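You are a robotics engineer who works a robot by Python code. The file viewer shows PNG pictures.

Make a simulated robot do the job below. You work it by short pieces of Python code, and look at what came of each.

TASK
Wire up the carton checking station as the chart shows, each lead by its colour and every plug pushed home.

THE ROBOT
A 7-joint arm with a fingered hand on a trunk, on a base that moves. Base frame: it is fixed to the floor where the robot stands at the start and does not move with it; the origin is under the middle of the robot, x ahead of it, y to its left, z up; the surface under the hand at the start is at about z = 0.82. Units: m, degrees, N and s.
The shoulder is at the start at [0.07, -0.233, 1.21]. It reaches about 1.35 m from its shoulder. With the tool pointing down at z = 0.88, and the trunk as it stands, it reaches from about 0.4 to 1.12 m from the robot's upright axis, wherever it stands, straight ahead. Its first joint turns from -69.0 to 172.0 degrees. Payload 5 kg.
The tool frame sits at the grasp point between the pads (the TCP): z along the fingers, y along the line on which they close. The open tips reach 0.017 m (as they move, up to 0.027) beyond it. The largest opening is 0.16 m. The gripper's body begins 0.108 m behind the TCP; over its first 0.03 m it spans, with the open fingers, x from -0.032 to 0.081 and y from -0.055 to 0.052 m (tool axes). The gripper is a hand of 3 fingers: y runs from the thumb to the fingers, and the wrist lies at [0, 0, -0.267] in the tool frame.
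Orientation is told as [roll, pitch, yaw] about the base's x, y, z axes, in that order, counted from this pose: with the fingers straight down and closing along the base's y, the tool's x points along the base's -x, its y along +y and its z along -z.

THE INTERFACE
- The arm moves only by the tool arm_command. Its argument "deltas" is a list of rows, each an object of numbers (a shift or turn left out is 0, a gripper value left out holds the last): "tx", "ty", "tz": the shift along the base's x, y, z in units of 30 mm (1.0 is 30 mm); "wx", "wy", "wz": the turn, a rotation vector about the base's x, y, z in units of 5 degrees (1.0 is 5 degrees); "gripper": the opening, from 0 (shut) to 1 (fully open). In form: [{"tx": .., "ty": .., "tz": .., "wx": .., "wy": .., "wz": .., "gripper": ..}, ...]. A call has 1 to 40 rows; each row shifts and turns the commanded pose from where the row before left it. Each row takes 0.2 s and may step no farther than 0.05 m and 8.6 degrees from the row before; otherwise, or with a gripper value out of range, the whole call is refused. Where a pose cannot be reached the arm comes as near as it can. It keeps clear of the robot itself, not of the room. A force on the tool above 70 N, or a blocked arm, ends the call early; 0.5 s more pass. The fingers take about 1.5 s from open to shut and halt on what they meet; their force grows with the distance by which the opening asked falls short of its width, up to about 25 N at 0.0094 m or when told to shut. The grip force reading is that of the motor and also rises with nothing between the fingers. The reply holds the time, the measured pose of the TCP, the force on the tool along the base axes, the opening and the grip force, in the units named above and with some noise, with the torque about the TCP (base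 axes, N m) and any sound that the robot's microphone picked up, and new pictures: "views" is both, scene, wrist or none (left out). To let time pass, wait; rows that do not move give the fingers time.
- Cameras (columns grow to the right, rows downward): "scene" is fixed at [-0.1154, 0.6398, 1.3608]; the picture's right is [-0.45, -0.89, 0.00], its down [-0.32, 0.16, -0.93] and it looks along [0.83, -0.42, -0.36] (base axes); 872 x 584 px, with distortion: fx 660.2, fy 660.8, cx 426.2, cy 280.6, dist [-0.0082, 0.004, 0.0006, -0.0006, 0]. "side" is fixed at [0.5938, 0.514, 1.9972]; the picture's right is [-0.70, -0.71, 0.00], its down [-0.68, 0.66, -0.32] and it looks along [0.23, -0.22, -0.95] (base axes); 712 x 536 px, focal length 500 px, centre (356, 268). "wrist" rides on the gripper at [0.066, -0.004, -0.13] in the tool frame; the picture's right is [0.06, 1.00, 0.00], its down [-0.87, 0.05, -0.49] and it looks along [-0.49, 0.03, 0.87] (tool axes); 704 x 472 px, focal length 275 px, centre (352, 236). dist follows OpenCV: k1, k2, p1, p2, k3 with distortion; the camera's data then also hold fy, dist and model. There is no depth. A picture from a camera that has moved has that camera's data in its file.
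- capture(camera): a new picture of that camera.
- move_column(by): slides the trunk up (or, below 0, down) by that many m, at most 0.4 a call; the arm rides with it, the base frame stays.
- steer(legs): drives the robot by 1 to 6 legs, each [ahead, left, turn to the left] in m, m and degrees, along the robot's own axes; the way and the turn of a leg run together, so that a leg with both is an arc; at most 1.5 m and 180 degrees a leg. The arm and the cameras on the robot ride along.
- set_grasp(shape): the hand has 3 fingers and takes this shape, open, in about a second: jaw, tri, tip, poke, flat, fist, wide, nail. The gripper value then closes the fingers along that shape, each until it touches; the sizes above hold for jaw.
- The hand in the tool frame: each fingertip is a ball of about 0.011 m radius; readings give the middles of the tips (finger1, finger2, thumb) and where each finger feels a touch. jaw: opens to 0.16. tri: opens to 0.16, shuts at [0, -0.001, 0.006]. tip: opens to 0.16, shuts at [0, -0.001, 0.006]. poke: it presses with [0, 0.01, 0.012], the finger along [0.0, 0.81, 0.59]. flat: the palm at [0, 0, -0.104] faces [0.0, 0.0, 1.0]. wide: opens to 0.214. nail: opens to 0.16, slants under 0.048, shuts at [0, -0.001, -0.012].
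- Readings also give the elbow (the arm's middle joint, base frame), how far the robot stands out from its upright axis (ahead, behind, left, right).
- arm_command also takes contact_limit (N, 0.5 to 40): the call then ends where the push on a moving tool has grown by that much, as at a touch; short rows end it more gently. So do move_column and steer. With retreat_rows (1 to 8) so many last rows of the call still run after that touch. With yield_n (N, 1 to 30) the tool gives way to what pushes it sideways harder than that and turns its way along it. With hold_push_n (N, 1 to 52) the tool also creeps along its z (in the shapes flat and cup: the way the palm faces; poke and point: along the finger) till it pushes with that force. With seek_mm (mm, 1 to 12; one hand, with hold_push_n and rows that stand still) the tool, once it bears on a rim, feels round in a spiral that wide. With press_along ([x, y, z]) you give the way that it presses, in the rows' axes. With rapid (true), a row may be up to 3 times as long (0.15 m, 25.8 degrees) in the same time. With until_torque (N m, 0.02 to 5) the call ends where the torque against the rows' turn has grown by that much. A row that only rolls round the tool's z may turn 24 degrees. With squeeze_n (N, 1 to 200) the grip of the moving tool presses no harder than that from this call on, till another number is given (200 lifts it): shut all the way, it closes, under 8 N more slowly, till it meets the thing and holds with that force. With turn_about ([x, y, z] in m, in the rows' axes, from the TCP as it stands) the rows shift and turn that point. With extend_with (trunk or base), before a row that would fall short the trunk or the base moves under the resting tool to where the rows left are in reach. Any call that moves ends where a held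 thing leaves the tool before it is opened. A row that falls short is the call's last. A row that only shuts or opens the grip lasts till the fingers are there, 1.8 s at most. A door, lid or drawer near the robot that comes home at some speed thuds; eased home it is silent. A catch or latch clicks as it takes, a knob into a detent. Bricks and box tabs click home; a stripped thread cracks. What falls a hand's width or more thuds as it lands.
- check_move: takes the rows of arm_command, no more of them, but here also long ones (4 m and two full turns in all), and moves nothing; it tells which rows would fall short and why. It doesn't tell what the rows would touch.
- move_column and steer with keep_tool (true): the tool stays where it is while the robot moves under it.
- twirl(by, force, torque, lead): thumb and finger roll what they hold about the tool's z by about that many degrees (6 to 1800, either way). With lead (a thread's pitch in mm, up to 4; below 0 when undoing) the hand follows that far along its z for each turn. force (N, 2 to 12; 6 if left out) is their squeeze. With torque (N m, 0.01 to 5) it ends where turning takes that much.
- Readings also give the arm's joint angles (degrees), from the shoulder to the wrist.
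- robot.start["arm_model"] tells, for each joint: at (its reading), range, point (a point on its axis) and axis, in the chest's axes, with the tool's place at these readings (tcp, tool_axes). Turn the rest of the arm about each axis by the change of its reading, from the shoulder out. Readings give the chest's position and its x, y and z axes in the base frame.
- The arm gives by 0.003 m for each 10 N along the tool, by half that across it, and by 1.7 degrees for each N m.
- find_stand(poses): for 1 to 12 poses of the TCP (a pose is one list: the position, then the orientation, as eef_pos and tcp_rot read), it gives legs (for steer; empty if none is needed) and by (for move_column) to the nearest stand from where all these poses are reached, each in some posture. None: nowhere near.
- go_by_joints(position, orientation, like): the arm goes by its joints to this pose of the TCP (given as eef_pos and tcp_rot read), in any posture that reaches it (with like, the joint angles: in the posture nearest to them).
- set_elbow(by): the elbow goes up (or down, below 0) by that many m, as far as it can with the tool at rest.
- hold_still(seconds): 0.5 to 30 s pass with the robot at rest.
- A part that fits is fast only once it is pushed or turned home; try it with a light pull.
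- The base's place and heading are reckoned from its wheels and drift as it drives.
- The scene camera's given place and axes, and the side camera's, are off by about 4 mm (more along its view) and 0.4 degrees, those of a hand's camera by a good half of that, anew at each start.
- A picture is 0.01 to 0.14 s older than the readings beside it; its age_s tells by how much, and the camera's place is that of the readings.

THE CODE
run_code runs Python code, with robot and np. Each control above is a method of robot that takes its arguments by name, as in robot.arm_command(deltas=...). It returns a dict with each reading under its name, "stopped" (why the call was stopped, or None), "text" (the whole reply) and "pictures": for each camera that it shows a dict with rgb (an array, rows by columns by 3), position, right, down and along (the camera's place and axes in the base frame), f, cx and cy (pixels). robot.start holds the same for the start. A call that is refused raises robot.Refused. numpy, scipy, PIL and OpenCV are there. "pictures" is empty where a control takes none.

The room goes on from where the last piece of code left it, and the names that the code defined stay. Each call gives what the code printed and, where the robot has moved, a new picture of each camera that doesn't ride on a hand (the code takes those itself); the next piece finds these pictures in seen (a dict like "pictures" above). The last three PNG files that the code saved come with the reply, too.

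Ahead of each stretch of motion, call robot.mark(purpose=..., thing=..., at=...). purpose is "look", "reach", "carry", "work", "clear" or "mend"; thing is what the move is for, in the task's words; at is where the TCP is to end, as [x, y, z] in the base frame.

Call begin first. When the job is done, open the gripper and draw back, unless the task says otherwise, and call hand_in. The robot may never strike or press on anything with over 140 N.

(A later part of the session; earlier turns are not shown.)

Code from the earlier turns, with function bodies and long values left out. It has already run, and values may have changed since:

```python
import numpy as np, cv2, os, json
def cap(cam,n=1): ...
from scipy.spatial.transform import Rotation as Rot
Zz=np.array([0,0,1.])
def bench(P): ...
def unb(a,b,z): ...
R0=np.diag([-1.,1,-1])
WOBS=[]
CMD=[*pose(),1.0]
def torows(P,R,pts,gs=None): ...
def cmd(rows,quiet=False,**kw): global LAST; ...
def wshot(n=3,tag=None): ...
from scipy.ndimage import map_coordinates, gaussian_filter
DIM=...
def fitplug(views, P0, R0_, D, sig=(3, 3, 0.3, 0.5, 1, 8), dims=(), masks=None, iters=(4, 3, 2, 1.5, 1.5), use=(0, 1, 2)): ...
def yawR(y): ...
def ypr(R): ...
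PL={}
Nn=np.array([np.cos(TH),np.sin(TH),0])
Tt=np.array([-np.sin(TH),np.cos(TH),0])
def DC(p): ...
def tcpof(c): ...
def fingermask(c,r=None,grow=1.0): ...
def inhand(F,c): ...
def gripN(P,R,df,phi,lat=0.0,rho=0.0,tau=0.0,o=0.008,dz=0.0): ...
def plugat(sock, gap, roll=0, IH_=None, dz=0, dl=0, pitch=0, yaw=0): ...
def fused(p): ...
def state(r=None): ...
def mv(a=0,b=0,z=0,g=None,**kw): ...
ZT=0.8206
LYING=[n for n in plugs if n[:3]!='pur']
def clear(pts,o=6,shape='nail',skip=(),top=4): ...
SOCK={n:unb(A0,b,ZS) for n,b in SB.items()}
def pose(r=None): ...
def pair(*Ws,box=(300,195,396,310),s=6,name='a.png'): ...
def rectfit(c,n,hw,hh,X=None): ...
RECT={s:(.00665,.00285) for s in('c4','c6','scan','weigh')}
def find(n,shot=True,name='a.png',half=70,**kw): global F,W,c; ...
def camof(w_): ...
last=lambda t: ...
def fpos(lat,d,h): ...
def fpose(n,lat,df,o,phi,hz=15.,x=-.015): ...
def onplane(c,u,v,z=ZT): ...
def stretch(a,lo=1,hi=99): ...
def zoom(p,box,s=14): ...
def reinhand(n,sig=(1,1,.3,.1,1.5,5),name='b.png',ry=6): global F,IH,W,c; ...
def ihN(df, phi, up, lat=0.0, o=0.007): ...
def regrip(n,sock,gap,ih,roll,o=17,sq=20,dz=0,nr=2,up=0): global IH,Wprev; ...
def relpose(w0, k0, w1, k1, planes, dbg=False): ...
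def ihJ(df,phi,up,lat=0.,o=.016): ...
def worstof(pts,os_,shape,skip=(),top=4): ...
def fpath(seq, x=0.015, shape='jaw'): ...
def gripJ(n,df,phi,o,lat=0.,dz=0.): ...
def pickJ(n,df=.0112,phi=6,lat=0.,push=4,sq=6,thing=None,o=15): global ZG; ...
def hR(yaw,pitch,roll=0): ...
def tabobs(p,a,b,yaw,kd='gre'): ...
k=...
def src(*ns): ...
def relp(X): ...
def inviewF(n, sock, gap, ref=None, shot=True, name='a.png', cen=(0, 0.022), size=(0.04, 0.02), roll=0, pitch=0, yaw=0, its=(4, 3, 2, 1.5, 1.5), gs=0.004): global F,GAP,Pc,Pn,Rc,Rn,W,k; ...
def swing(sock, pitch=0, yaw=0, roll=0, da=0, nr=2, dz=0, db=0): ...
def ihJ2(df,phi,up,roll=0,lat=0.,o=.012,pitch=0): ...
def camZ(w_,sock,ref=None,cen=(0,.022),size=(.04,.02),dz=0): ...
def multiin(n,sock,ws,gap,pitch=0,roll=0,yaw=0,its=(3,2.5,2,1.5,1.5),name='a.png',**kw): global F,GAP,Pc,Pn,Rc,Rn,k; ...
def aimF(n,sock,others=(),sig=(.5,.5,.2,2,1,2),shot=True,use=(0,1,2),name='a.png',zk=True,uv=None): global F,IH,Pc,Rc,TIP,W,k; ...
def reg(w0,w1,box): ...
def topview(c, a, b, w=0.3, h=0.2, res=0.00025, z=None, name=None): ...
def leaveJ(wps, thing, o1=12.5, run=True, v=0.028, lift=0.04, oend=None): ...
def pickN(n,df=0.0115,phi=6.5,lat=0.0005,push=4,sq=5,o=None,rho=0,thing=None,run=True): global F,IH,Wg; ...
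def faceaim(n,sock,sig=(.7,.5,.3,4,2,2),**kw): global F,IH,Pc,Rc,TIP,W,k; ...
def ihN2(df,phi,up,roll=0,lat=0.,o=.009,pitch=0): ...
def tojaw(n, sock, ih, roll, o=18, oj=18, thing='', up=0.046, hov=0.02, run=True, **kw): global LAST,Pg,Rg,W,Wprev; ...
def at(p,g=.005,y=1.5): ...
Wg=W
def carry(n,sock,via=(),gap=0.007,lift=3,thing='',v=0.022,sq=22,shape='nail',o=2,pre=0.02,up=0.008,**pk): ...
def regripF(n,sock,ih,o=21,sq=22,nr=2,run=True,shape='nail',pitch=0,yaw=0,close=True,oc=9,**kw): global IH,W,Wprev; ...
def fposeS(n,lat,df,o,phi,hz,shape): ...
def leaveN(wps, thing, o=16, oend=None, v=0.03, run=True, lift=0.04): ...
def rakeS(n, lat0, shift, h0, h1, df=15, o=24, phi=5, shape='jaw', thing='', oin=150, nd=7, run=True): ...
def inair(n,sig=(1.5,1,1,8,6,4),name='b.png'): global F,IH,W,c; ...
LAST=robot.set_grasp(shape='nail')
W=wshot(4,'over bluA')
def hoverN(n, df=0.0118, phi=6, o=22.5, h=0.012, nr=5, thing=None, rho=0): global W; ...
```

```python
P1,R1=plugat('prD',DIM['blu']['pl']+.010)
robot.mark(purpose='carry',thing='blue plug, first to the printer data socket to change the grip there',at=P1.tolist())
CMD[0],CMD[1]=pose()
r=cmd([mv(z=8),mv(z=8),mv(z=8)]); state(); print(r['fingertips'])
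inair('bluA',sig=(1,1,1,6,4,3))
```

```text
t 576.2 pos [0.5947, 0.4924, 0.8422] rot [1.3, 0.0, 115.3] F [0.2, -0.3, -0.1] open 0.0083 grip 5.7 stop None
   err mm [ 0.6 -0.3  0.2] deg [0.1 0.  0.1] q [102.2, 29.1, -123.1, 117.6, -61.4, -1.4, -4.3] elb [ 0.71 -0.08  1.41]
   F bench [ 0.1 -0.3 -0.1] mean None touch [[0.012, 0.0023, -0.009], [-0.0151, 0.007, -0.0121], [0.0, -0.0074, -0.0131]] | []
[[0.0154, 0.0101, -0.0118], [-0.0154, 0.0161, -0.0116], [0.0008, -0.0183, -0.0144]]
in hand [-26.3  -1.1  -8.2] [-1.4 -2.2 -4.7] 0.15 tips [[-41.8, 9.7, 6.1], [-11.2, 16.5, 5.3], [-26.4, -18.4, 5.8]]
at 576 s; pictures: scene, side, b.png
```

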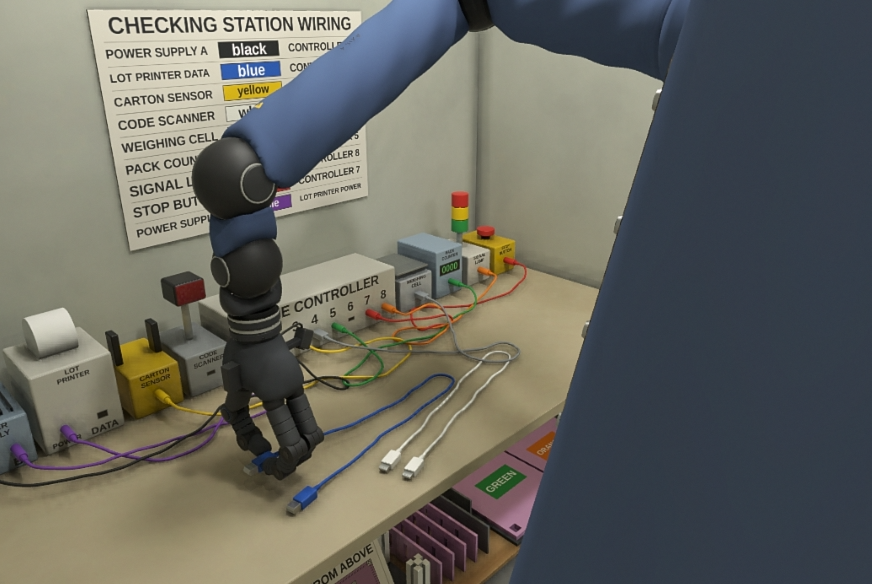

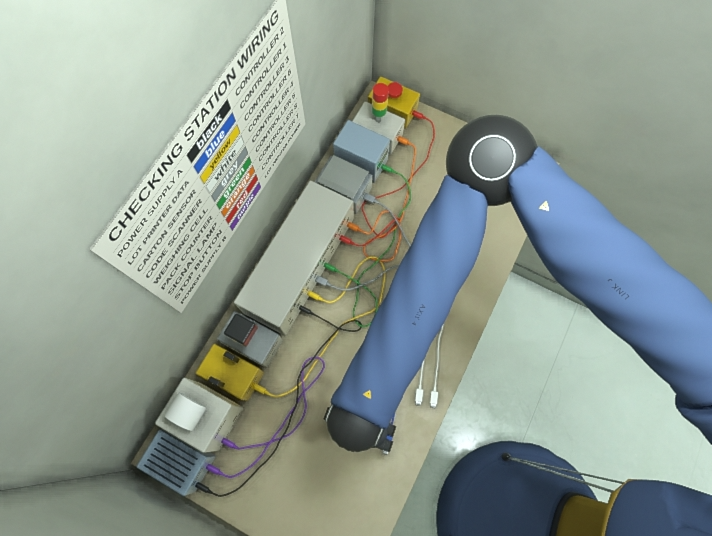

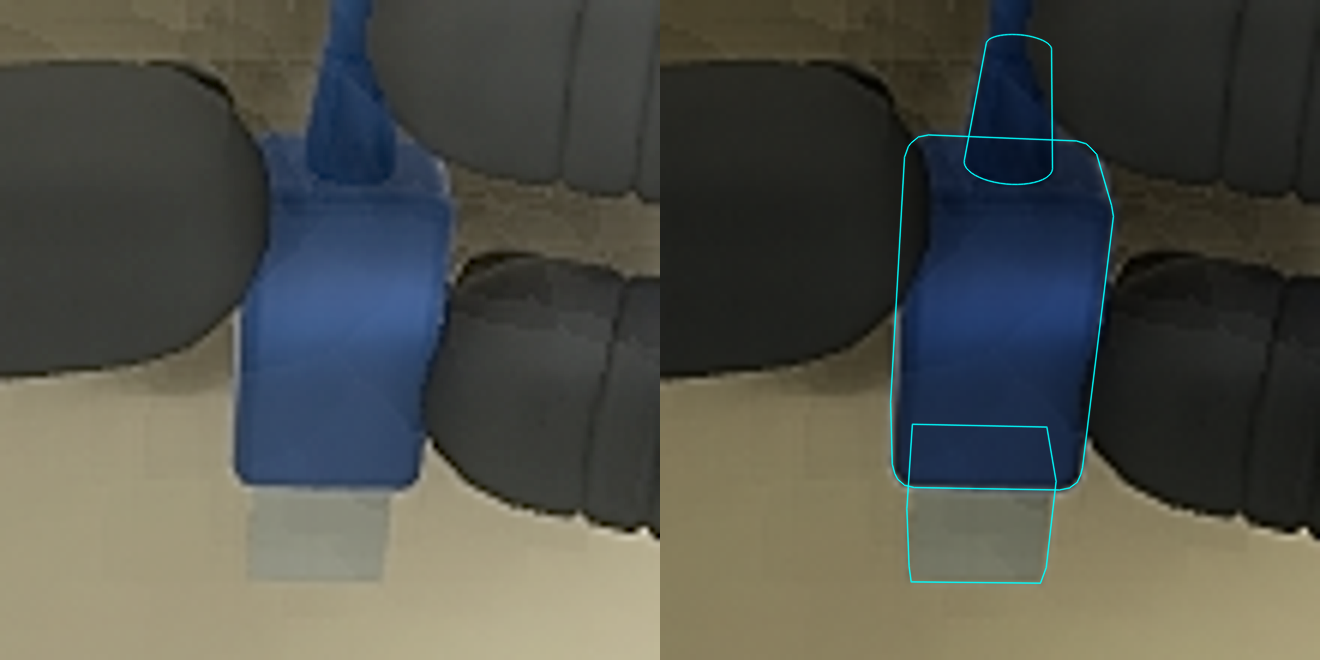

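```python
LYING.remove('bluA')
for sock in ('prD','c1'):
  for roll in (0,2,4,-4):
    print(sock,roll,[ (o,clear([plugat(sock,g,roll=roll)],o=o,shape='nail',top=2)) for g,o in ((.0055,9),(.0055,16))])
print(RECT.get('prD'),RECT.get('c1'),bench(SOCK['prD']),bench(SOCK['c1']))
topview(DC(cap('side',6)),.85,.35,.44,.3,.00045,name='b.png')
```

```text
prD 0 [(9, {'pr': (1.3, 'f2.2.67'), '@prP': (1.7, 'f2.1.00')}), (16, {'@prP': (0.9, 'f2.1.00'), 'pr': (1.3, 'f2.2.67')})]
prD 2 [(9, {'pr': (1.3, 'f2.2.67'), '@prP': (3.2, 'f2.1.00')}), (16, {'pr': (1.3, 'f2.2.67'), '@prP': (2.5, 'f2.1.00')})]
prD 4 [(9, {'pr': (1.3, 'f2.2.67'), '@prP': (4.7, 'f2.1.00')}), (16, {'pr': (1.3, 'f2.2.67'), '@prP': (4.1, 'f2.0.83')})]
prD -4 [(9, {'@prP': (-1.3, 'f2.1.00'), 'pr': (1.0, 'f2.2.83')}), (16, {'@prP': (-2.4, 'f2.1.00'), 'pr': (1.0, 'f2.2.83')})]
c1 0 [(9, {'@c2': (-6.4, 'th.0.83'), 'scan': (4.8, 'f2.1.67')}), (16, {'@c2': (-7.2, 'th.0.83'), 'scan': (4.9, 'f2.1.67')})]
c1 2 [(9, {'@c2': (-7.4, 'th.0.83'), 'scan': (4.9, 'f2.1.67')}), (16, {'@c2': (-8.1, 'th.0.83'), 'scan': (5.0, 'f2.1.67')})]
c1 4 [(9, {'@c2': (-8.3, 'th.1.00'), 'ctl': (4.8, 'f2.2.50')}), (16, {'@c2': (-8.7, 'th.0.83'), 'scan': (5.2, 'f2.1.50')})]
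c1 -4 [(9, {'@c2': (-4.2, 'th.0.83'), 'scan': (4.5, 'f2.1.83')}), (16, {'@c2': (-5.0, 'th.0.67'), 'scan': (4.6, 'f2.1.83')})]
(0.0066, 0.0046) (0.0066, 0.0046) [0.96904583 0.40249366 0.8515    ] [0.96904583 0.15746103 0.8515    ]
at 576 s; pictures: b.png
```

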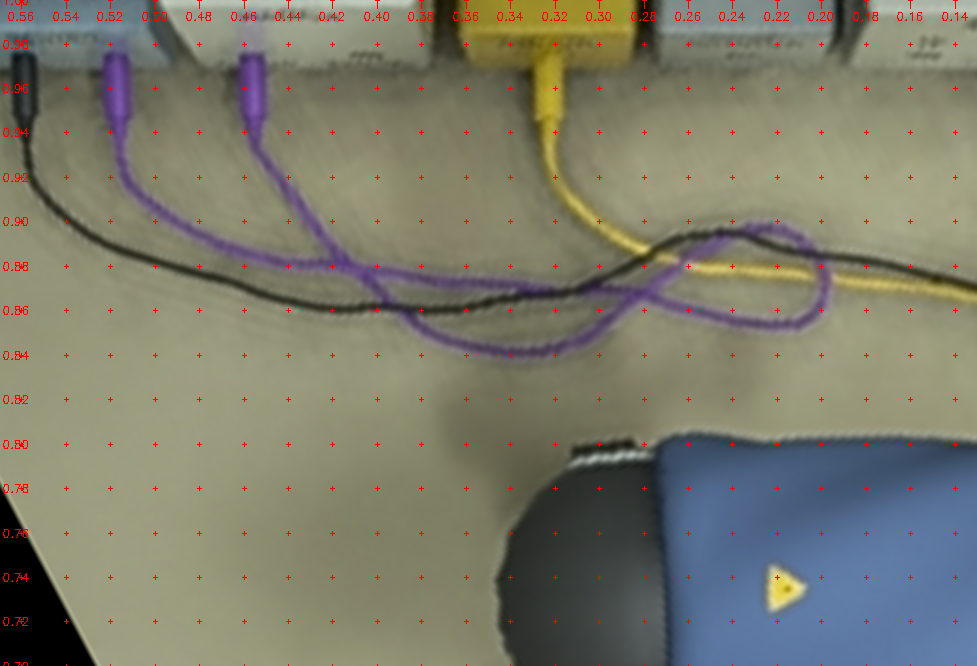

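```python
r=carry('bluA','prD',via=[(unb(.79,.345,.880),.5),(unb(.87,.39,.876),.92)],gap=.010,lift=0,sq=6,o=9,pre=.012,up=.015,thing='blue plug, first to the printer data socket to change the grip there',roll=1,pitch=-1.5,yaw=1.5,v=.024)
aimF('bluA','prD',sig=(1.5,1,1,8,6,4))
```

```text
19 rows {'@prP': (4.4, 'f2.1.00'), 'pr': (20.3, 'f2.2.83'), '@carton': (20.7, 'th.1.50'), 'bluB': (27.1, 'f1.1.00')} end {'@prP': (4.4, 'f2.1.00'), 'pr': (20.3, 'f2.2.83'), '@carton': (20.7, 'th.1.50'), 'table': (23.0, 'th.0.00')}
t 580.4 pos [0.7578, 0.6633, 0.8418] rot [6.1, 0.7, 21.0] F [-0.5, 0.0, 0.4] open 0.0083 grip 6.5 stop None
   err mm [ 1.6  0.1 -1.9] deg [0.3 0.3 0.1] q [93.0, 20.8, -110.5, 84.1, -65.4, 7.2, 69.4] elb [0.74 0.   1.34]
   F bench [-0.5  0.2  0.4] mean None touch [[0.0119, 0.0017, -0.009], [-0.015, 0.0069, -0.012], [-0.0006, -0.0083, -0.0127]] | []
[[0.0154, 0.0101, -0.0118], [-0.0154, 0.0161, -0.0116], [0.0008, -0.0183, -0.0144]]
loc shift [-0.44 -0.11 -0.44] [-0.    0.02 -0.01] {'prD': [0.0, 0.0]}
in hand [-26.7  -1.1  -9.5] [ -1.5 -14.   -3.5] 0.24 tips [[-40.6, 9.3, 13.1], [-10.9, 16.6, 5.9], [-25.1, -18.6, 10.2]]
tip rel socket [-8.  -0.8  1.9] ypr [  0.2 -13.1   2.8] cam-arm [ 0.3 -0.8  0. ]
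at 580 s; pictures: scene, side, a.png
```

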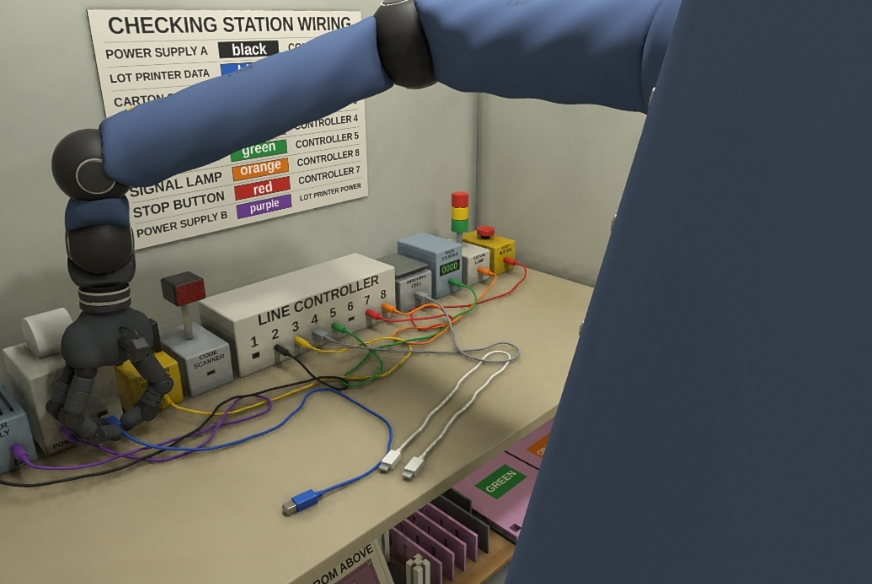

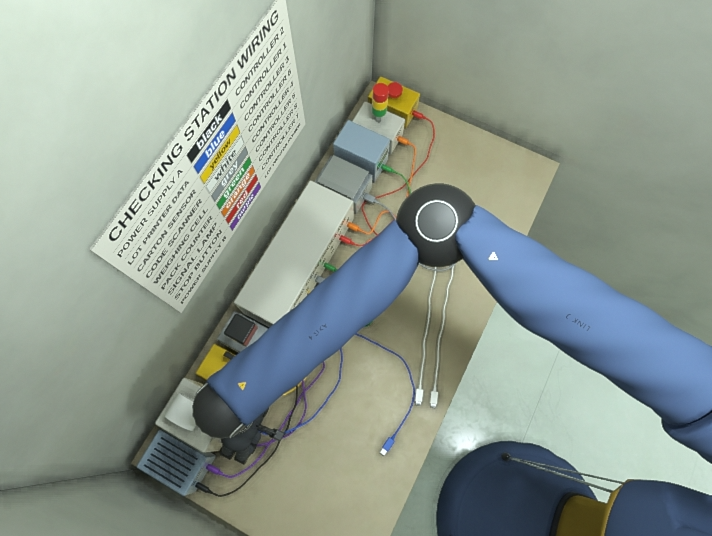

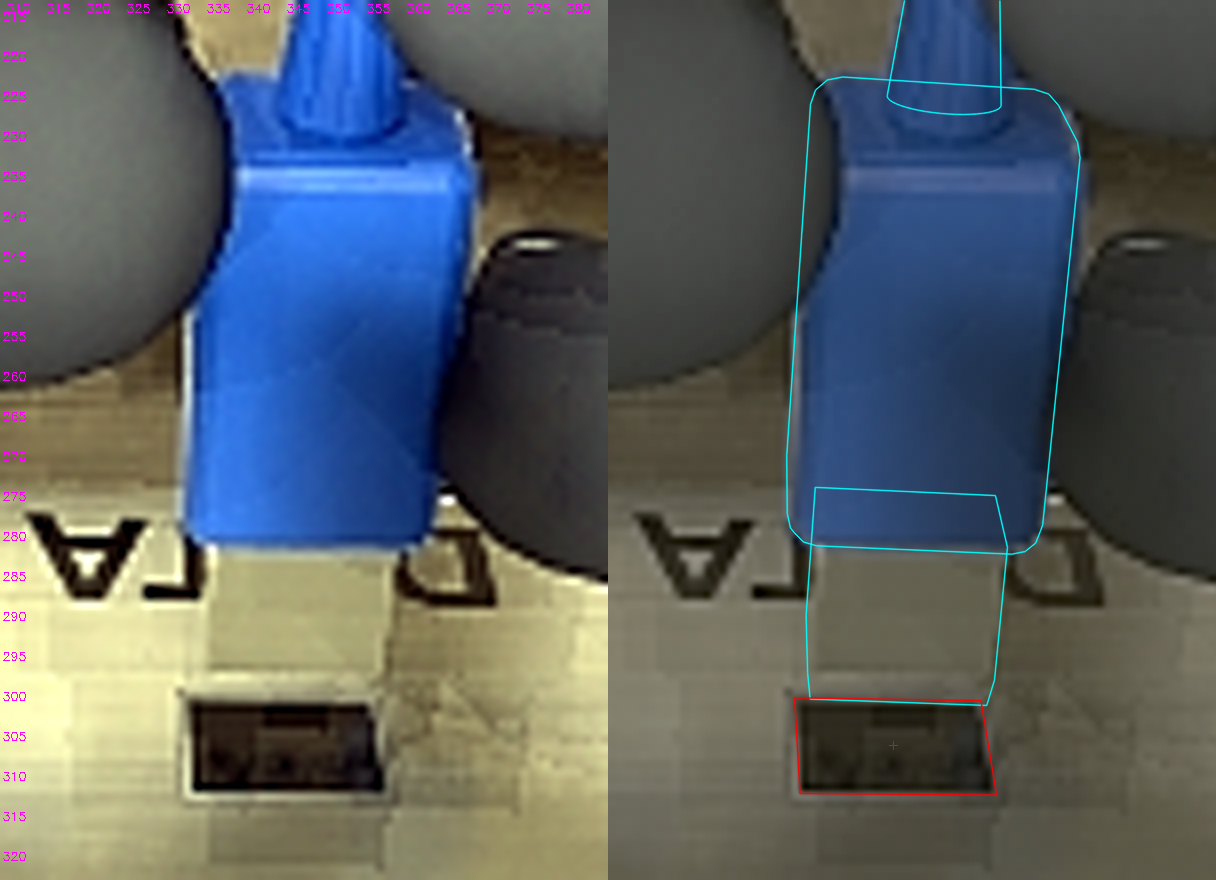

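```python
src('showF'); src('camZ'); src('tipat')
Wair=[w_ for w_ in WOBS if w_['tag']=='air bluA'][-1]
ca=fused(Wair); Pa,Ra=tcpof(ca)
IH0=(np.array([-.0263,-.0011,-.0082]),R0.T@Rot.from_euler('ZYX',[-1.4,-2.2,-4.7],degrees=True).as_matrix())
def sockmask(k,sock,grow=1):
    m=np.zeros(k.rgb.shape[:2],np.uint8); hw,hh=RECT[sock]; S=SOCK[sock]
    q=k.proj(np.array([S+Tt*x+Zz*z for x,z in((-hw-.001,-hh-.001),(hw+.001,-hh-.001),(hw+.001,hh+.001),(-hw-.001,hh+.001))]))
    cv2.fillPoly(m,[np.round(q).astype(np.int32)],1); return m>0
Pc,Rc=tcpof(k)
for its in ((1.5,1.2,1.2),(1.,1.,1.)):
    F=fitplug([k],Pc+Rc@IH0[0],Rc@IH0[1],DIM['blu'],sig=(.7,.5,.5,4,3,2),masks=[fingermask(k)],use=(0,1,2),iters=its); IH=inhand(F,k)
    print('in hand',(IH[0]*1000).round(1),Rot.from_matrix(R0@IH[1]).as_euler('ZYX',degrees=True).round(1),round(F['med'],2),F['sd'])
    TIP=bench(F['P']+F['R'][:,0]*DIM['blu']['pl']-SOCK['prD'])*1000; print('tip rel socket',TIP.round(1),'ypr',ypr(F['R']).round(1))
showF('bluA','prD','a.png'); pair(Wair,W,box=(310,200,390,320))
```

```text
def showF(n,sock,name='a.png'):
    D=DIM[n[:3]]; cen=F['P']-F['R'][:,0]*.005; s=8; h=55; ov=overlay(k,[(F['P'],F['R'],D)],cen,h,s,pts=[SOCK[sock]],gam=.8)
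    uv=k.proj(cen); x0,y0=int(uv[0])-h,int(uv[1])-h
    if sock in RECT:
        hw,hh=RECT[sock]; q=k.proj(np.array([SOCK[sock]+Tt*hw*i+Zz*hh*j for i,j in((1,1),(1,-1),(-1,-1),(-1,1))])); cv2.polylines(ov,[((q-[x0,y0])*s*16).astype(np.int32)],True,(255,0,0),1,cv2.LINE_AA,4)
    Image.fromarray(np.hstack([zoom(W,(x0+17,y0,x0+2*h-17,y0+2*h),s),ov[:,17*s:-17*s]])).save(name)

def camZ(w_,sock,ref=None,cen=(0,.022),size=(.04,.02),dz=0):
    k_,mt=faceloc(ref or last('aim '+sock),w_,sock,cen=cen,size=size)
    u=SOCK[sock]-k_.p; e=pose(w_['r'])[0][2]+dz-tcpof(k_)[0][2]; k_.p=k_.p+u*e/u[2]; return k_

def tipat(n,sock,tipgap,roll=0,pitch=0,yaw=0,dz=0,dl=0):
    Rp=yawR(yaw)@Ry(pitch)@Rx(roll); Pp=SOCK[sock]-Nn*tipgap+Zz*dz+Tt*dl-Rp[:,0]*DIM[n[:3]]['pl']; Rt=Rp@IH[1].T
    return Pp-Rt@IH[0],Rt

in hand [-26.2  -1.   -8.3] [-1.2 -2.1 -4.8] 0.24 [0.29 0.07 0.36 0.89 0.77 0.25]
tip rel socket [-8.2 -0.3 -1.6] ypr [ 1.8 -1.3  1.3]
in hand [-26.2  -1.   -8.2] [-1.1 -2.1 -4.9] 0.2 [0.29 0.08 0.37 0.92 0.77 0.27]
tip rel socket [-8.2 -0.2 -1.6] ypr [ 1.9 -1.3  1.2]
at 580 s; pictures: a.png
```

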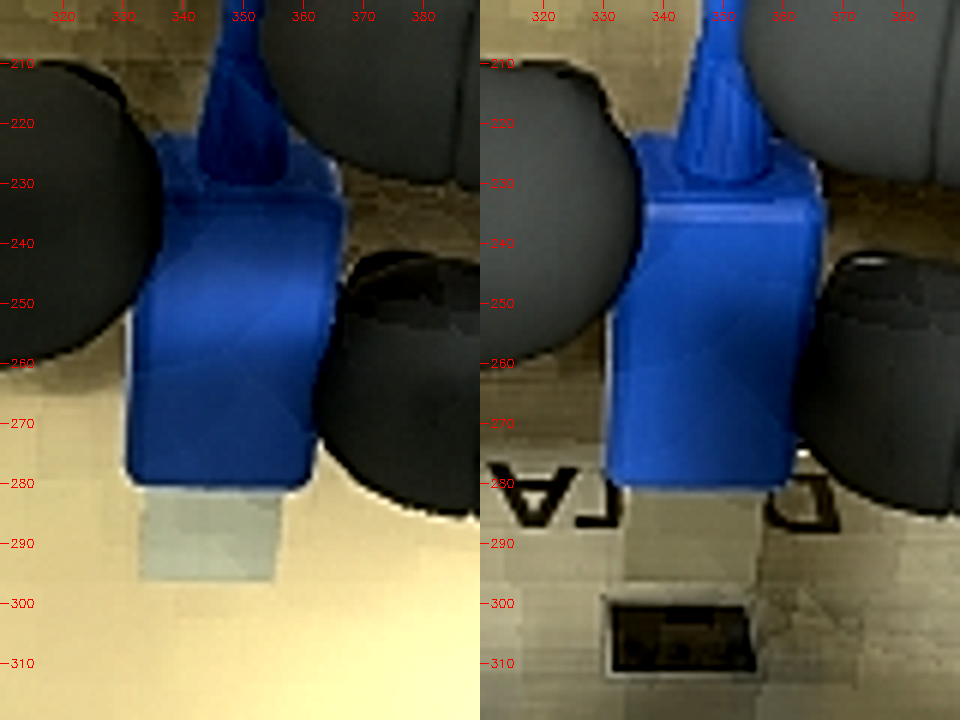

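```python
def freefit(w_,ih,sig=(1,1,1,6,4,3),its=(1.5,1.2,1.2),cam=None):
    c_=cam or fused(w_); P_,R_=tcpof(c_)
    f_=fitplug([c_],P_+R_@ih[0],R_@ih[1],DIM['blu'],sig=sig,masks=[fingermask(c_,w_['r'])],use=(0,1,2),iters=its); ih2=inhand(f_,c_)
    print(w_['tag'],(ih2[0]*1000).round(1),Rot.from_matrix(R0@ih2[1]).as_euler('ZYX',degrees=True).round(1),round(f_['med'],2),f_['sd'],'tip',((ih2[0]+ih2[1][:,0]*.0113)*1000).round(1)); return ih2
IHt=(np.array([-.0259,-.001,-.0087]),R0.T@Rot.from_euler('ZYX',[-.7,0,-1.3],degrees=True).as_matrix())
print('table tip',((IHt[0]+IHt[1][:,0]*.0113)*1000).round(1))
for w_ in (Wg,Wair,W): freefit(w_,IHt)
```

```text
table tip [-37.2  -1.1  -8.7]
grip bluA [-25.6  -1.1  -9.1] [-0.9 -0.3 -2.9] 0.13 [0.52 0.08 0.58 0.93 1.53 0.31] tip [-36.9  -1.3  -9.1]
air bluA [-26.3  -1.1  -8.2] [-1.4 -2.2 -4.7] 0.15 [0.4  0.1  0.47 1.17 0.71 0.26] tip [-37.6  -1.4  -8.6]
aim prD [-25.8  -1.   -8.8] [-1.1 -1.5 -4.1] 0.21 [0.38 0.07 0.47 0.94 0.82 0.22] tip [-37.1  -1.2  -9.1]
at 580 s; pictures: none, as the robot has not moved
```

```python
IH=(np.array([-.0261,-.001,-.0085]),R0.T@Rot.from_euler('ZYX',[-1.0,-1.3,-3.0],degrees=True).as_matrix()); IHb=IH
print(clear([plugat('prD',.0055,roll=1.5,pitch=-1,yaw=1)],o=9),clear([plugat('prD',.0055,roll=1.5,pitch=-1,yaw=1)],o=16))
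r=cmd(nudgeF('bluA','prD',.003,roll=1.5,pitch=-1,yaw=1)); state()
W=wshot(5,'near prD'); k=camZ(W,'prD',cen=(0,-.012),size=(.04,.012)) if 0 else camZ(W,'prD'); Pc,Rc=tcpof(k)
def tiprep(n,sock):
    global F,TIP
    F=dict(P=Pc+Rc@IH[0],R=Rc@IH[1],D=DIM[n[:3]]); TIP=bench(F['P']+F['R'][:,0]*F['D']['pl']-SOCK[sock])*1000
    print('tip rel socket',TIP.round(1),'ypr',ypr(F['R']).round(1),'cam-arm',(bench(Pc-pose()[0])*1000).round(1)); showF(n,sock)
tiprep('bluA','prD')
```

```text
{'@prP': (1.0, 'f2.1.00'), 'pr': (4.2, 'f2.2.67'), 'carton': (15.0, 'th.2.00'), '@carton': (18.2, 'th.1.50')} {'@prP': (0.1, 'f2.1.00'), 'pr': (4.3, 'f2.2.67'), 'carton': (15.0, 'th.2.00'), '@carton': (15.9, 'th.1.33')}
t 581.3 pos [0.7614, 0.6654, 0.845] rot [4.4, 0.0, 20.1] F [-0.3, 0.1, -0.6] open 0.0083 grip 6.3 stop None
   err mm [-1.6  0.9  2. ] deg [-0.  -0.2  0.2] q [93.3, 19.5, -111.5, 82.9, -66.0, 6.8, 70.5] elb [0.74 0.01 1.35]
   F bench [-0.3  0.2 -0.6] mean None touch [[0.0118, 0.001, -0.0092], [-0.0149, 0.006, -0.0123], [-0.0008, -0.0085, -0.013]] | []
tip rel socket [-5.7 -4.5  2.2] ypr [ 1.2 -1.2  1.4] cam-arm [-1.  -5.5  0. ]
at 581 s; pictures: scene, side, a.png
```

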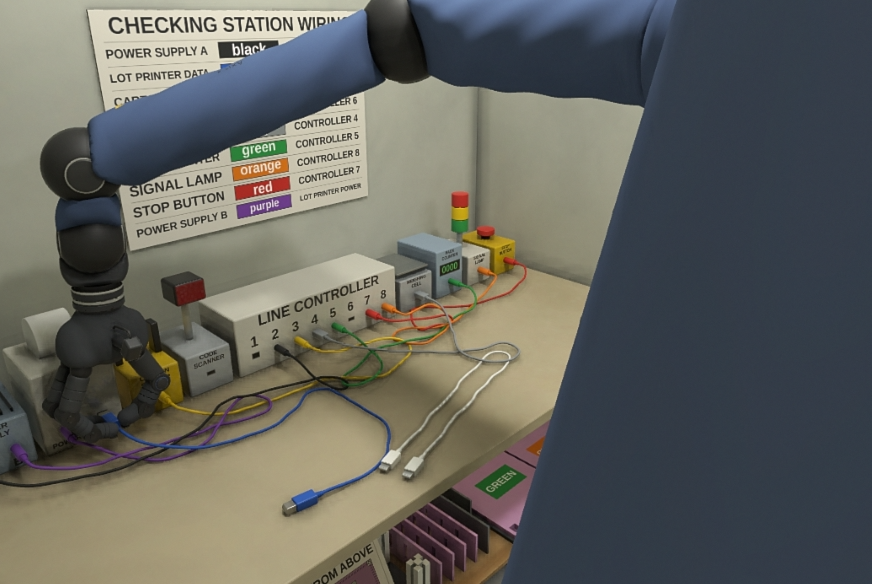

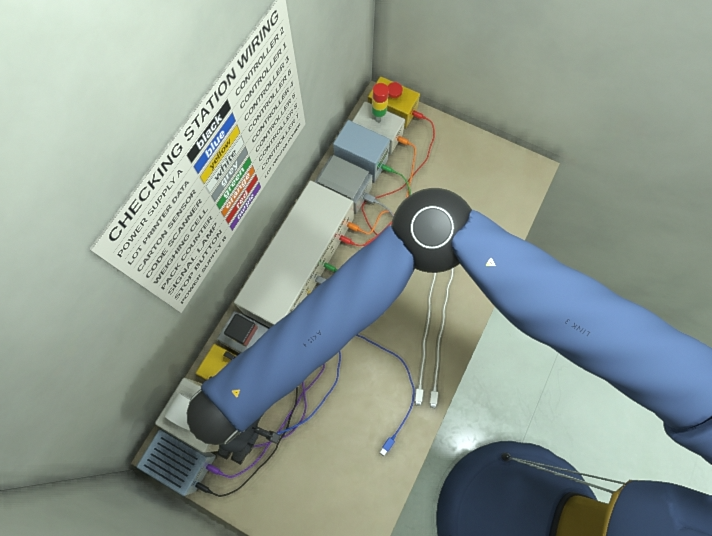

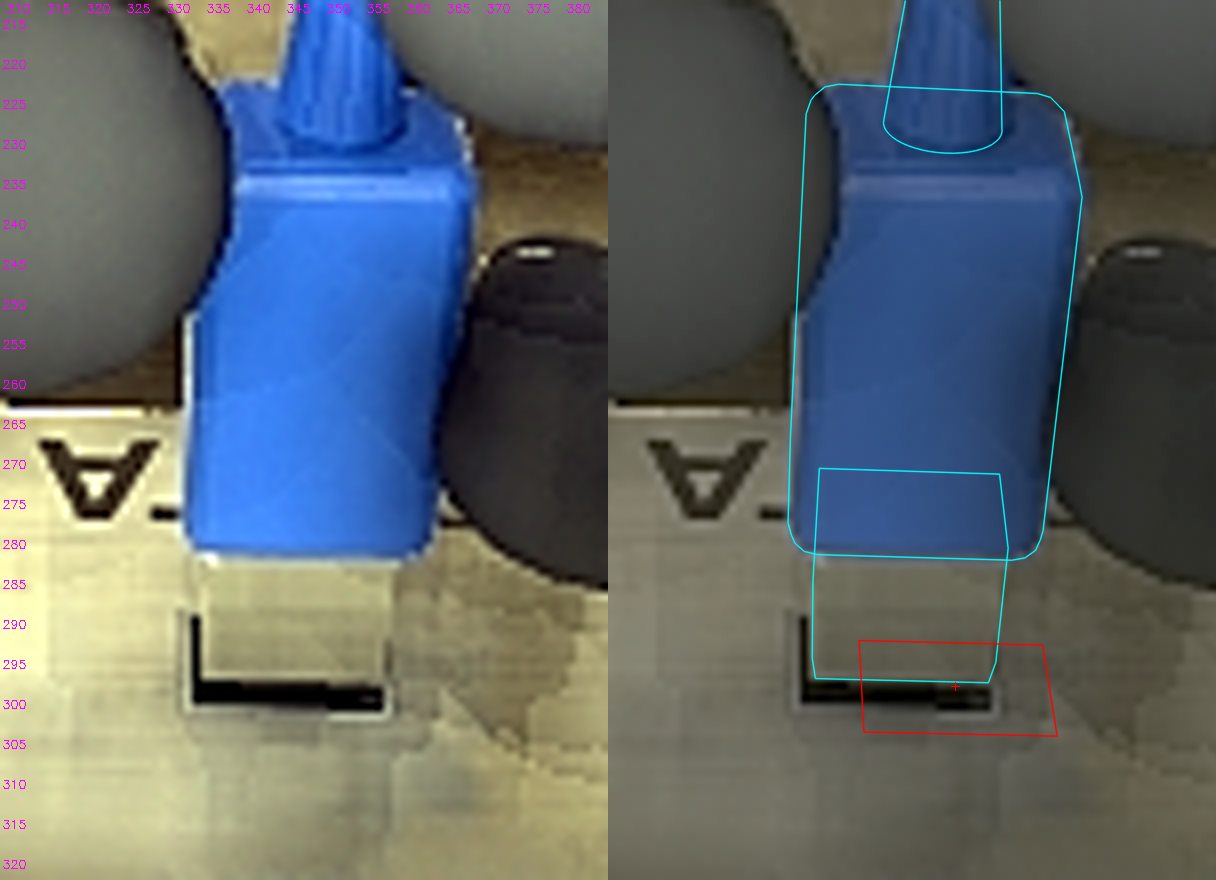

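```python
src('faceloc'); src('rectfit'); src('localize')
def topedge(w_,box):
    x0,y0,x1,y1=box; g=w_['rgb'].astype(float).mean(2)
    print(np.round(g[y0:y1,x0:x1]).astype(int))
np.set_printoptions(linewidth=220)
topedge(W,(328,288,361,305))
Wa=last('aim prD'); 
```

```text
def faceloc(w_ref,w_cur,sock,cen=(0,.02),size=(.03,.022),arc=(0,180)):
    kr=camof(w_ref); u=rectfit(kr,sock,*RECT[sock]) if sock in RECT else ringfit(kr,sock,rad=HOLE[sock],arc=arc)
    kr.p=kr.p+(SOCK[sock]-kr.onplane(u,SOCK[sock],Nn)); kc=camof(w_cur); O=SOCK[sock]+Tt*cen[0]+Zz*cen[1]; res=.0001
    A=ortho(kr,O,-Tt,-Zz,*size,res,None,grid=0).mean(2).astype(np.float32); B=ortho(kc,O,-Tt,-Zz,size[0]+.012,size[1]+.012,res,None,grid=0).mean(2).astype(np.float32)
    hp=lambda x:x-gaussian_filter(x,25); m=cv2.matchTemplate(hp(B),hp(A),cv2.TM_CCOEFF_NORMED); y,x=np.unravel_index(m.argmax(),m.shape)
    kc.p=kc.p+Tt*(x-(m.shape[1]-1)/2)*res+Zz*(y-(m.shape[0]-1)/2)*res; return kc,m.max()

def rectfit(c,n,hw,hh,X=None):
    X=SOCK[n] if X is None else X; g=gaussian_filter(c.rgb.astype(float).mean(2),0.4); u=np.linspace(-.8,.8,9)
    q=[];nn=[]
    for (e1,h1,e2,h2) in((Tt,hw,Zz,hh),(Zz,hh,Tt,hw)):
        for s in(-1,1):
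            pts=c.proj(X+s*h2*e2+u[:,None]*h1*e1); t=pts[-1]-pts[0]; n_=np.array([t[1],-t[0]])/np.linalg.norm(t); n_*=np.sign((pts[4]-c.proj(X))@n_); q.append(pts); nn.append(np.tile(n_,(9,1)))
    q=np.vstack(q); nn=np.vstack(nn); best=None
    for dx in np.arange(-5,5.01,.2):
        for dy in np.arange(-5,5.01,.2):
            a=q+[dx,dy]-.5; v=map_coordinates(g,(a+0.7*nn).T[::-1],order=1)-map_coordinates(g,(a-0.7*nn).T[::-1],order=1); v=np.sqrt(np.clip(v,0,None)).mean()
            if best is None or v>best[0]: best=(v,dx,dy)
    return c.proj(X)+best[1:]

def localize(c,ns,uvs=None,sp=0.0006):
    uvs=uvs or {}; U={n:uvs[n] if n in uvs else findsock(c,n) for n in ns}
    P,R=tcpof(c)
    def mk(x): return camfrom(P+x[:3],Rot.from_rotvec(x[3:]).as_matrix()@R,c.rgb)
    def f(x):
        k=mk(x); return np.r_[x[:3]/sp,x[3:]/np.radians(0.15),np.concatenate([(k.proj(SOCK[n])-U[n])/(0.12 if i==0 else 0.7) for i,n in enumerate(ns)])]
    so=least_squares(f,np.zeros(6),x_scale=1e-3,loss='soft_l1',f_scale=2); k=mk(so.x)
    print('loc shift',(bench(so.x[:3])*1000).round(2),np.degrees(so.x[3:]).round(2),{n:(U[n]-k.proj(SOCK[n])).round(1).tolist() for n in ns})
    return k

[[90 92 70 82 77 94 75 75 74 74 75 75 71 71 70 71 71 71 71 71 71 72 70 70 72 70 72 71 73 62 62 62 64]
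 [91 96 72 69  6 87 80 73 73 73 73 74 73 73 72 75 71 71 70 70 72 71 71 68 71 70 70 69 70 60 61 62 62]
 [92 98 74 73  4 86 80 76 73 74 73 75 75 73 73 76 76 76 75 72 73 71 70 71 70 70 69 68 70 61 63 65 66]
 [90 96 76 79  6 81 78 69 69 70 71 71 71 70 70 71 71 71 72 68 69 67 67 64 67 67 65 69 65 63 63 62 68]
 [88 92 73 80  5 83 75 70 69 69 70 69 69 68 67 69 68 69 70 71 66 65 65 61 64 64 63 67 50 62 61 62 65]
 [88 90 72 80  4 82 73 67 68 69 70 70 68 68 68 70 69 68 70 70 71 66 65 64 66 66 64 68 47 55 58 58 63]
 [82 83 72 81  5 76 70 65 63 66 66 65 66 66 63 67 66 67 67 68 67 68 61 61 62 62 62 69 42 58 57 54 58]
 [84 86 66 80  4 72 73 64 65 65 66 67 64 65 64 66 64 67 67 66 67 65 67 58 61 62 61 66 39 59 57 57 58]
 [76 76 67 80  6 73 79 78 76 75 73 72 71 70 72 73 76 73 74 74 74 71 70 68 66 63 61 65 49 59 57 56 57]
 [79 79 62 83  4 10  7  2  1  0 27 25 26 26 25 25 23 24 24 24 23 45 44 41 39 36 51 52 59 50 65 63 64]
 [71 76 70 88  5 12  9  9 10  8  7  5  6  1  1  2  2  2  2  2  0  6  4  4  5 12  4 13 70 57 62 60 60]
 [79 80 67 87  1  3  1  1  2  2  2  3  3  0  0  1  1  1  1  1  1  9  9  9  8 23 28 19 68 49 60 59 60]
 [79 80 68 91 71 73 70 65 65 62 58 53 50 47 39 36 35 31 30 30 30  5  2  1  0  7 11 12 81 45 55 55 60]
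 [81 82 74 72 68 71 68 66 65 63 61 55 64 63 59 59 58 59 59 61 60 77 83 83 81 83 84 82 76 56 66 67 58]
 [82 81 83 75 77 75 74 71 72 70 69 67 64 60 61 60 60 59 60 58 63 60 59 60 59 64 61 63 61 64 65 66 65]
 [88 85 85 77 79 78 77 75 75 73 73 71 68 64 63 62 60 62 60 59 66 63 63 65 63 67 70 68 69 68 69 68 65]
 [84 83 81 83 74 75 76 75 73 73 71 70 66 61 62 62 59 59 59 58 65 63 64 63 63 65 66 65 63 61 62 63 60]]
at 581 s; pictures: none, as the robot has not moved
```

```python
def topfit(c,n,rng=4):
    hw,hh=RECT[n]; X=SOCK[n]; g=gaussian_filter(c.rgb.astype(float).mean(2),0.4); q=[];nn=[];wt=[]
    for pts3 in (X+hh*Zz+np.linspace(-.85,.85,12)[:,None]*hw*Tt, X+hw*Tt+np.linspace(.6,.85,4)[:,None]*hh*Zz, X-hw*Tt+np.linspace(.6,.85,4)[:,None]*hh*Zz):
        pts=c.proj(pts3); t=pts[-1]-pts[0]; n_=np.array([t[1],-t[0]])/np.linalg.norm(t); n_*=np.sign((pts.mean(0)-c.proj(X))@n_); q.append(pts); nn.append(np.tile(n_,(len(pts),1)))
    q=np.vstack(q); nn=np.vstack(nn); best=None
    for dx in np.arange(-rng,rng+.01,.1):
        for dy in np.arange(-rng,rng+.01,.1):
            a=q+[dx,dy]-.5; v=map_coordinates(g,(a+0.7*nn).T[::-1],order=1)-map_coordinates(g,(a-0.7*nn).T[::-1],order=1); v=np.sqrt(np.clip(v,0,None)).mean()
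            if best is None or v>best[0]: best=(v,dx,dy)
    return c.proj(X)+best[1:]
def camT(w_,sock,du=(0,0)):
    k_=camof(w_); u=topfit(k_,sock)+du; k_.p=k_.p+(SOCK[sock]-k_.onplane(u,SOCK[sock],Nn))
    v=SOCK[sock]-k_.p; e=pose(w_['r'])[0][2]-tcpof(k_)[0][2]; k_.p=k_.p+v*e/v[2]; return k_
ka=camof(Wa); du=rectfit(ka,'prD',*RECT['prD'])-topfit(ka,'prD'); print('full minus top',du)
k=camT(W,'prD',du*.5); Pc,Rc=tcpof(k); tiprep('bluA','prD')
```

```text
full minus top [0.  0.3]
tip rel socket [-3.7  0.   2.2] ypr [ 1.2 -1.2  1.4] cam-arm [ 1.  -1.1  0. ]
at 581 s; pictures: a.png
```

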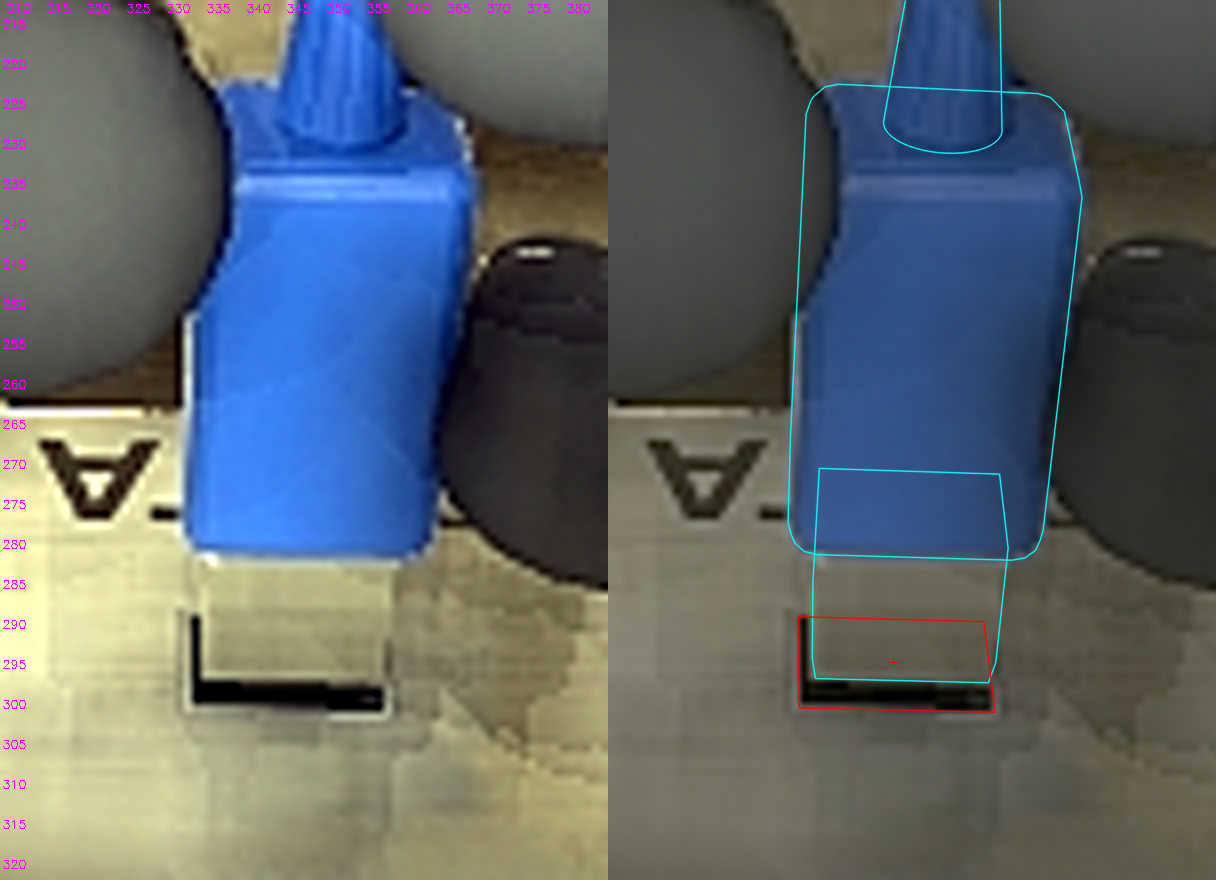

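```python
robot.mark(purpose='work',thing='blue plug part-way into the printer data socket',at=plugat('prD',.0055,roll=1.5,pitch=-1,yaw=1)[0].tolist())
CMD[0],CMD[1]=pose(); Wprev=W
r=cmd([mv(.8,0,-1.4),mv(1.2,0,-.8)]+[mv(1.2)]*5,contact_limit=3.5); state()
W=wshot(4,'in prD'); pair(Wprev,W,box=(306,205,392,320))
```

```text
t 583.1 pos [0.7654, 0.6666, 0.8432] rot [4.7, 0.0, 20.2] F [-0.2, -0.5, 1.7] open 0.0084 grip 5.7 stop stopped in row 7: the force on the tool changed by as much as was asked; the commanded pose now lies on the row's line, as far along as the tool got
   err mm [-3.8 -0.1  0.4] deg [0.3 0.1 0.1] q [93.1, 19.4, -111.5, 82.2, -65.8, 6.9, 69.9] elb [0.74 0.02 1.35]
   F bench [-0.3 -0.4  1.7] mean None touch [[0.0123, 0.0022, -0.0098], [-0.0148, 0.0061, -0.012], [0.0003, -0.0086, -0.0131]] | []
at 583 s; pictures: scene, side, a.png
```

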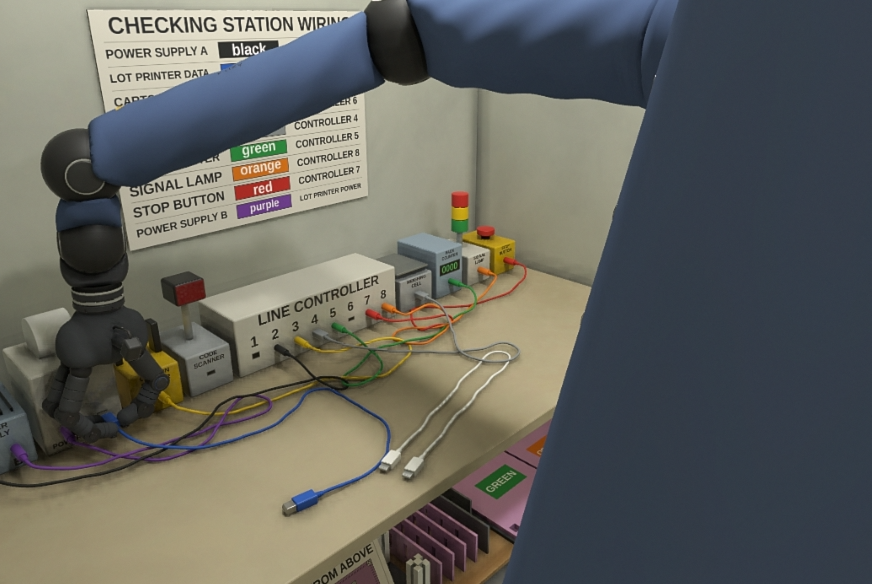

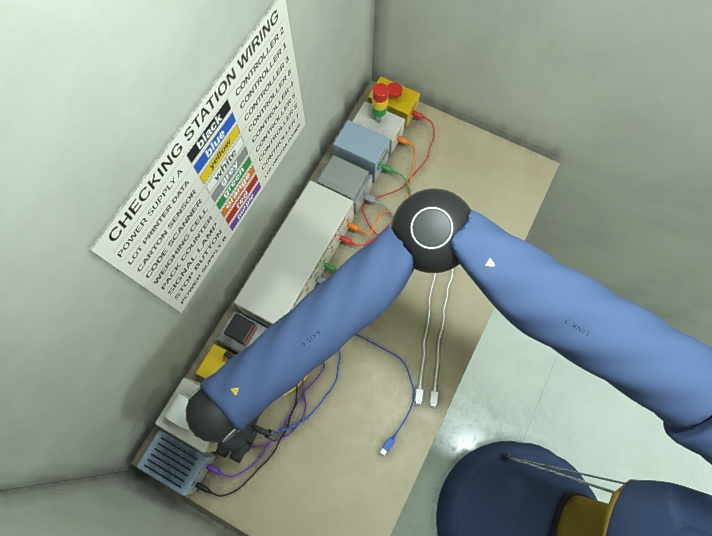

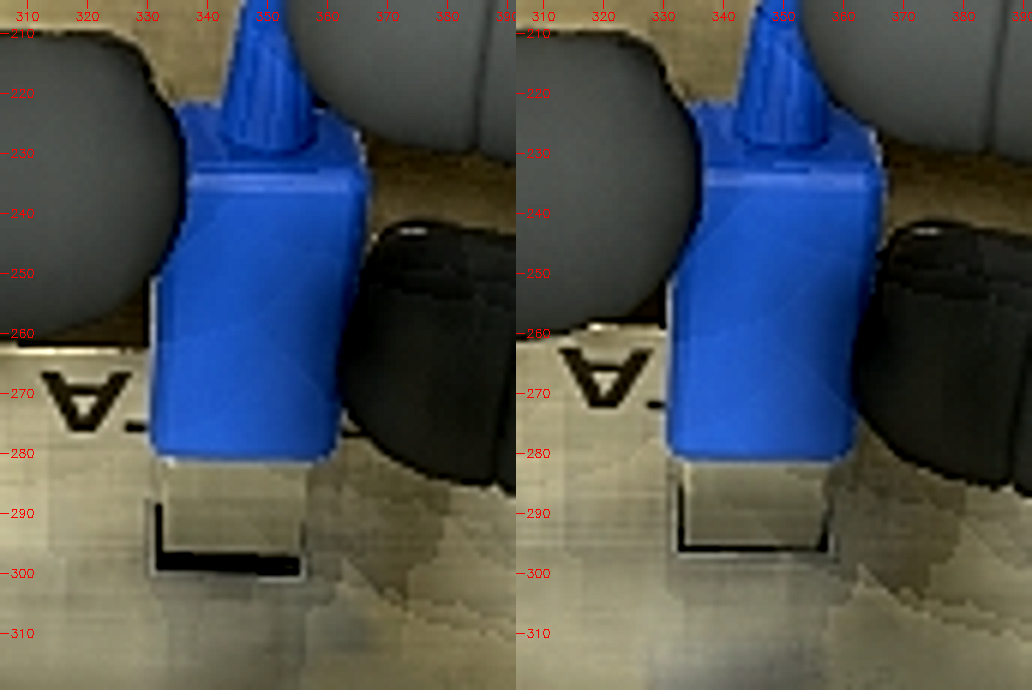

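```python
topedge(W,(328,283,362,302))
k=camT(W,'prD',du*.5); Pc,Rc=tcpof(k); tiprep('bluA','prD'); print(LAST['text'][-900:])
print(clear([(Pc,Rc)],o=9))
```

```text
[[ 87  88  89  76  81  74 104  89  80  82  84  80  79  77  79  79  78  78  79  79  79  81  80  67  67  69  69  69  67  65  52  47  48  50]
 [ 87  86  87  62  66  75 103  75  77  78  80  76  75  76  75  75  76  75  76  75  76  75  77  76  77  64  64  63  64  60  45  46  47  50]
 [ 86  88  90  71  74  60 101  77  74  76  76  73  73  71  71  70  72  72  72  72  72  73  71  71  71  73  72  73  77  53  44  44  45  50]
 [ 80  80  81  72  78  33 100  83  71  73  75  71  70  69  69  70  69  69  70  69  71  71  68  69  69  68  68  70  71  50  51  48  55  43]
 [ 88  89  89  70  83  22  84  74  67  69  70  67  65  64  65  66  65  65  65  65  66  67  65  65  65  64  61  64  71  52  47  52  52  53]
 [ 75  77  83  65  83  23  79  67  64  68  67  67  62  62  61  63  62  61  62  61  63  63  62  62  62  62  61  61  64  59  42  55  52  53]
 [ 76  78  83  61  81  23  78  66  64  65  64  66  65  67  60  61  61  59  59  59  60  60  59  59  59  58  58  59  61  64  42  56  55  55]
 [ 73  75  79  67  92  22  79  67  65  65  65  67  66  66  67  68  68  69  64  64  65  64  61  61  62  61  60  61  62  49  37  55  53  52]
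 [ 78  80  81  70  91  20  77  64  62  63  63  62  63  63  63  62  64  64  62  61  60  59  59  57  58  58  56  56  58  41  45  55  53  53]
 [ 75  75  77  66  83  23  75  63  61  62  62  63  62  63  62  61  62  63  64  58  58  58  58  56  56  56  55  55  53  32  52  55  52  56]
 [ 78  81  82  68  88   4  76  63  62  63  63  63  63  63  63  63  62  64  64  66  60  59  58  58  57  59  56  56  57  27  51  57  55  55]
 [ 78  79  81  71  89   8  78  59  59  59  61  60  61  61  61  60  61  62  64  63  65  56  56  56  55  55  54  55  45  12  66  50  57  56]
 [ 85  82  85  71  90  14  81  68  66  69  69  69  66  69  68  69  66  68  68  70  67  69  61  56  55  55  52  59  35  10  73  48  59  58]
 [ 80  77  79  71  90   0  11   5   5   4   3   1  16  13  13  10  12  12  12  12  12  24  27  23  32  31  33  37  18   9  68  45  59  57]
 [ 83  81  85  71  72  88  91  88  89  89  90  87  90  88  86  72  73  71  70  69  67  67  76  74  58  56  54  51  52  51  64  53  58  57]
 [ 83  82  82  74  78  75  73  69  68  69  67  65  62  63  60  64  63  59  61  60  58  60  68  68  62  56  55  54  54  52  52  42  58  57]
 [ 88  86  86  77  78  76  75  78  77  76  79  77  76  78  73  75  73  75  75  76  76  80  78  76  71  73  71  63  57  60  61  60  57  59]
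 [ 87  85  86  77  76  75  75  72  71  74  74  71  70  73  69  69  67  67  68  68  66  72  71  69  64  64  64  65  68  68  55  56  54  54]
 [ 90  89  87  79  80  78  74  76  74  74  76  73  71  75  74  73  73  73  74  73  73  75  76  71  69  69  68  67  67  67  68  69  54  56]]
tip rel socket [ 0.4 -0.2  0.3] ypr [ 1.3 -1.2  1.6] cam-arm [ 0.9 -1.2  0. ]
54, 0.6666, 0.8432]
tcp_rot: [4.7, 0.0, 20.2]
wrist_force: [-0.2, -0.5, 1.7]
ft_torque: [0.08, -0.02, 0.01]
opening: 0.0084
finger_force: 5.7
shape: nail
fingertips: [[0.0154, 0.0101, -0.0118], [-0.0154, 0.0161, -0.0116], [0.0008, -0.0183, -0.0144]]
touch: [[0.0123, 0.0022, -0.0098], [-0.0148, 0.0061, -0.012], [0.0003, -0.0086, -0.0131]]
joint angles: [93.1, 19.4, -111.5, 82.2, -65.8, 6.9, 69.9]
elbow: [0.7008, 0.2431, 1.3467]
joints allow a turn about the tool's z of: [110.0, -260.0]
trunk travel left (down, up): [-0.722, 0.218]
robot x, y, heading: [-0.019, 0.3162, 26.2]
stands out: [0.913, 0.28, 0.28, 0.486]
chest position: [-0.0097, 0.3184, 1.3308]
chest axes: [[0.8971, 0.4418, -0.0053], [-0.4418, 0.8971, 0.0027], [0.0059, -0.0001, 1.0]]
stopped in row 7: the force on the tool changed by as much as was asked; the commanded pose now lies on the row's line, as far along as the tool got
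{'@prP': (1.4, 'f2.1.00'), 'pr': (10.1, 'f2.2.67'), '@carton': (18.5, 'th.1.50'), 'carton': (20.3, 'th.2.00')}
at 583 s; pictures: a.png
```

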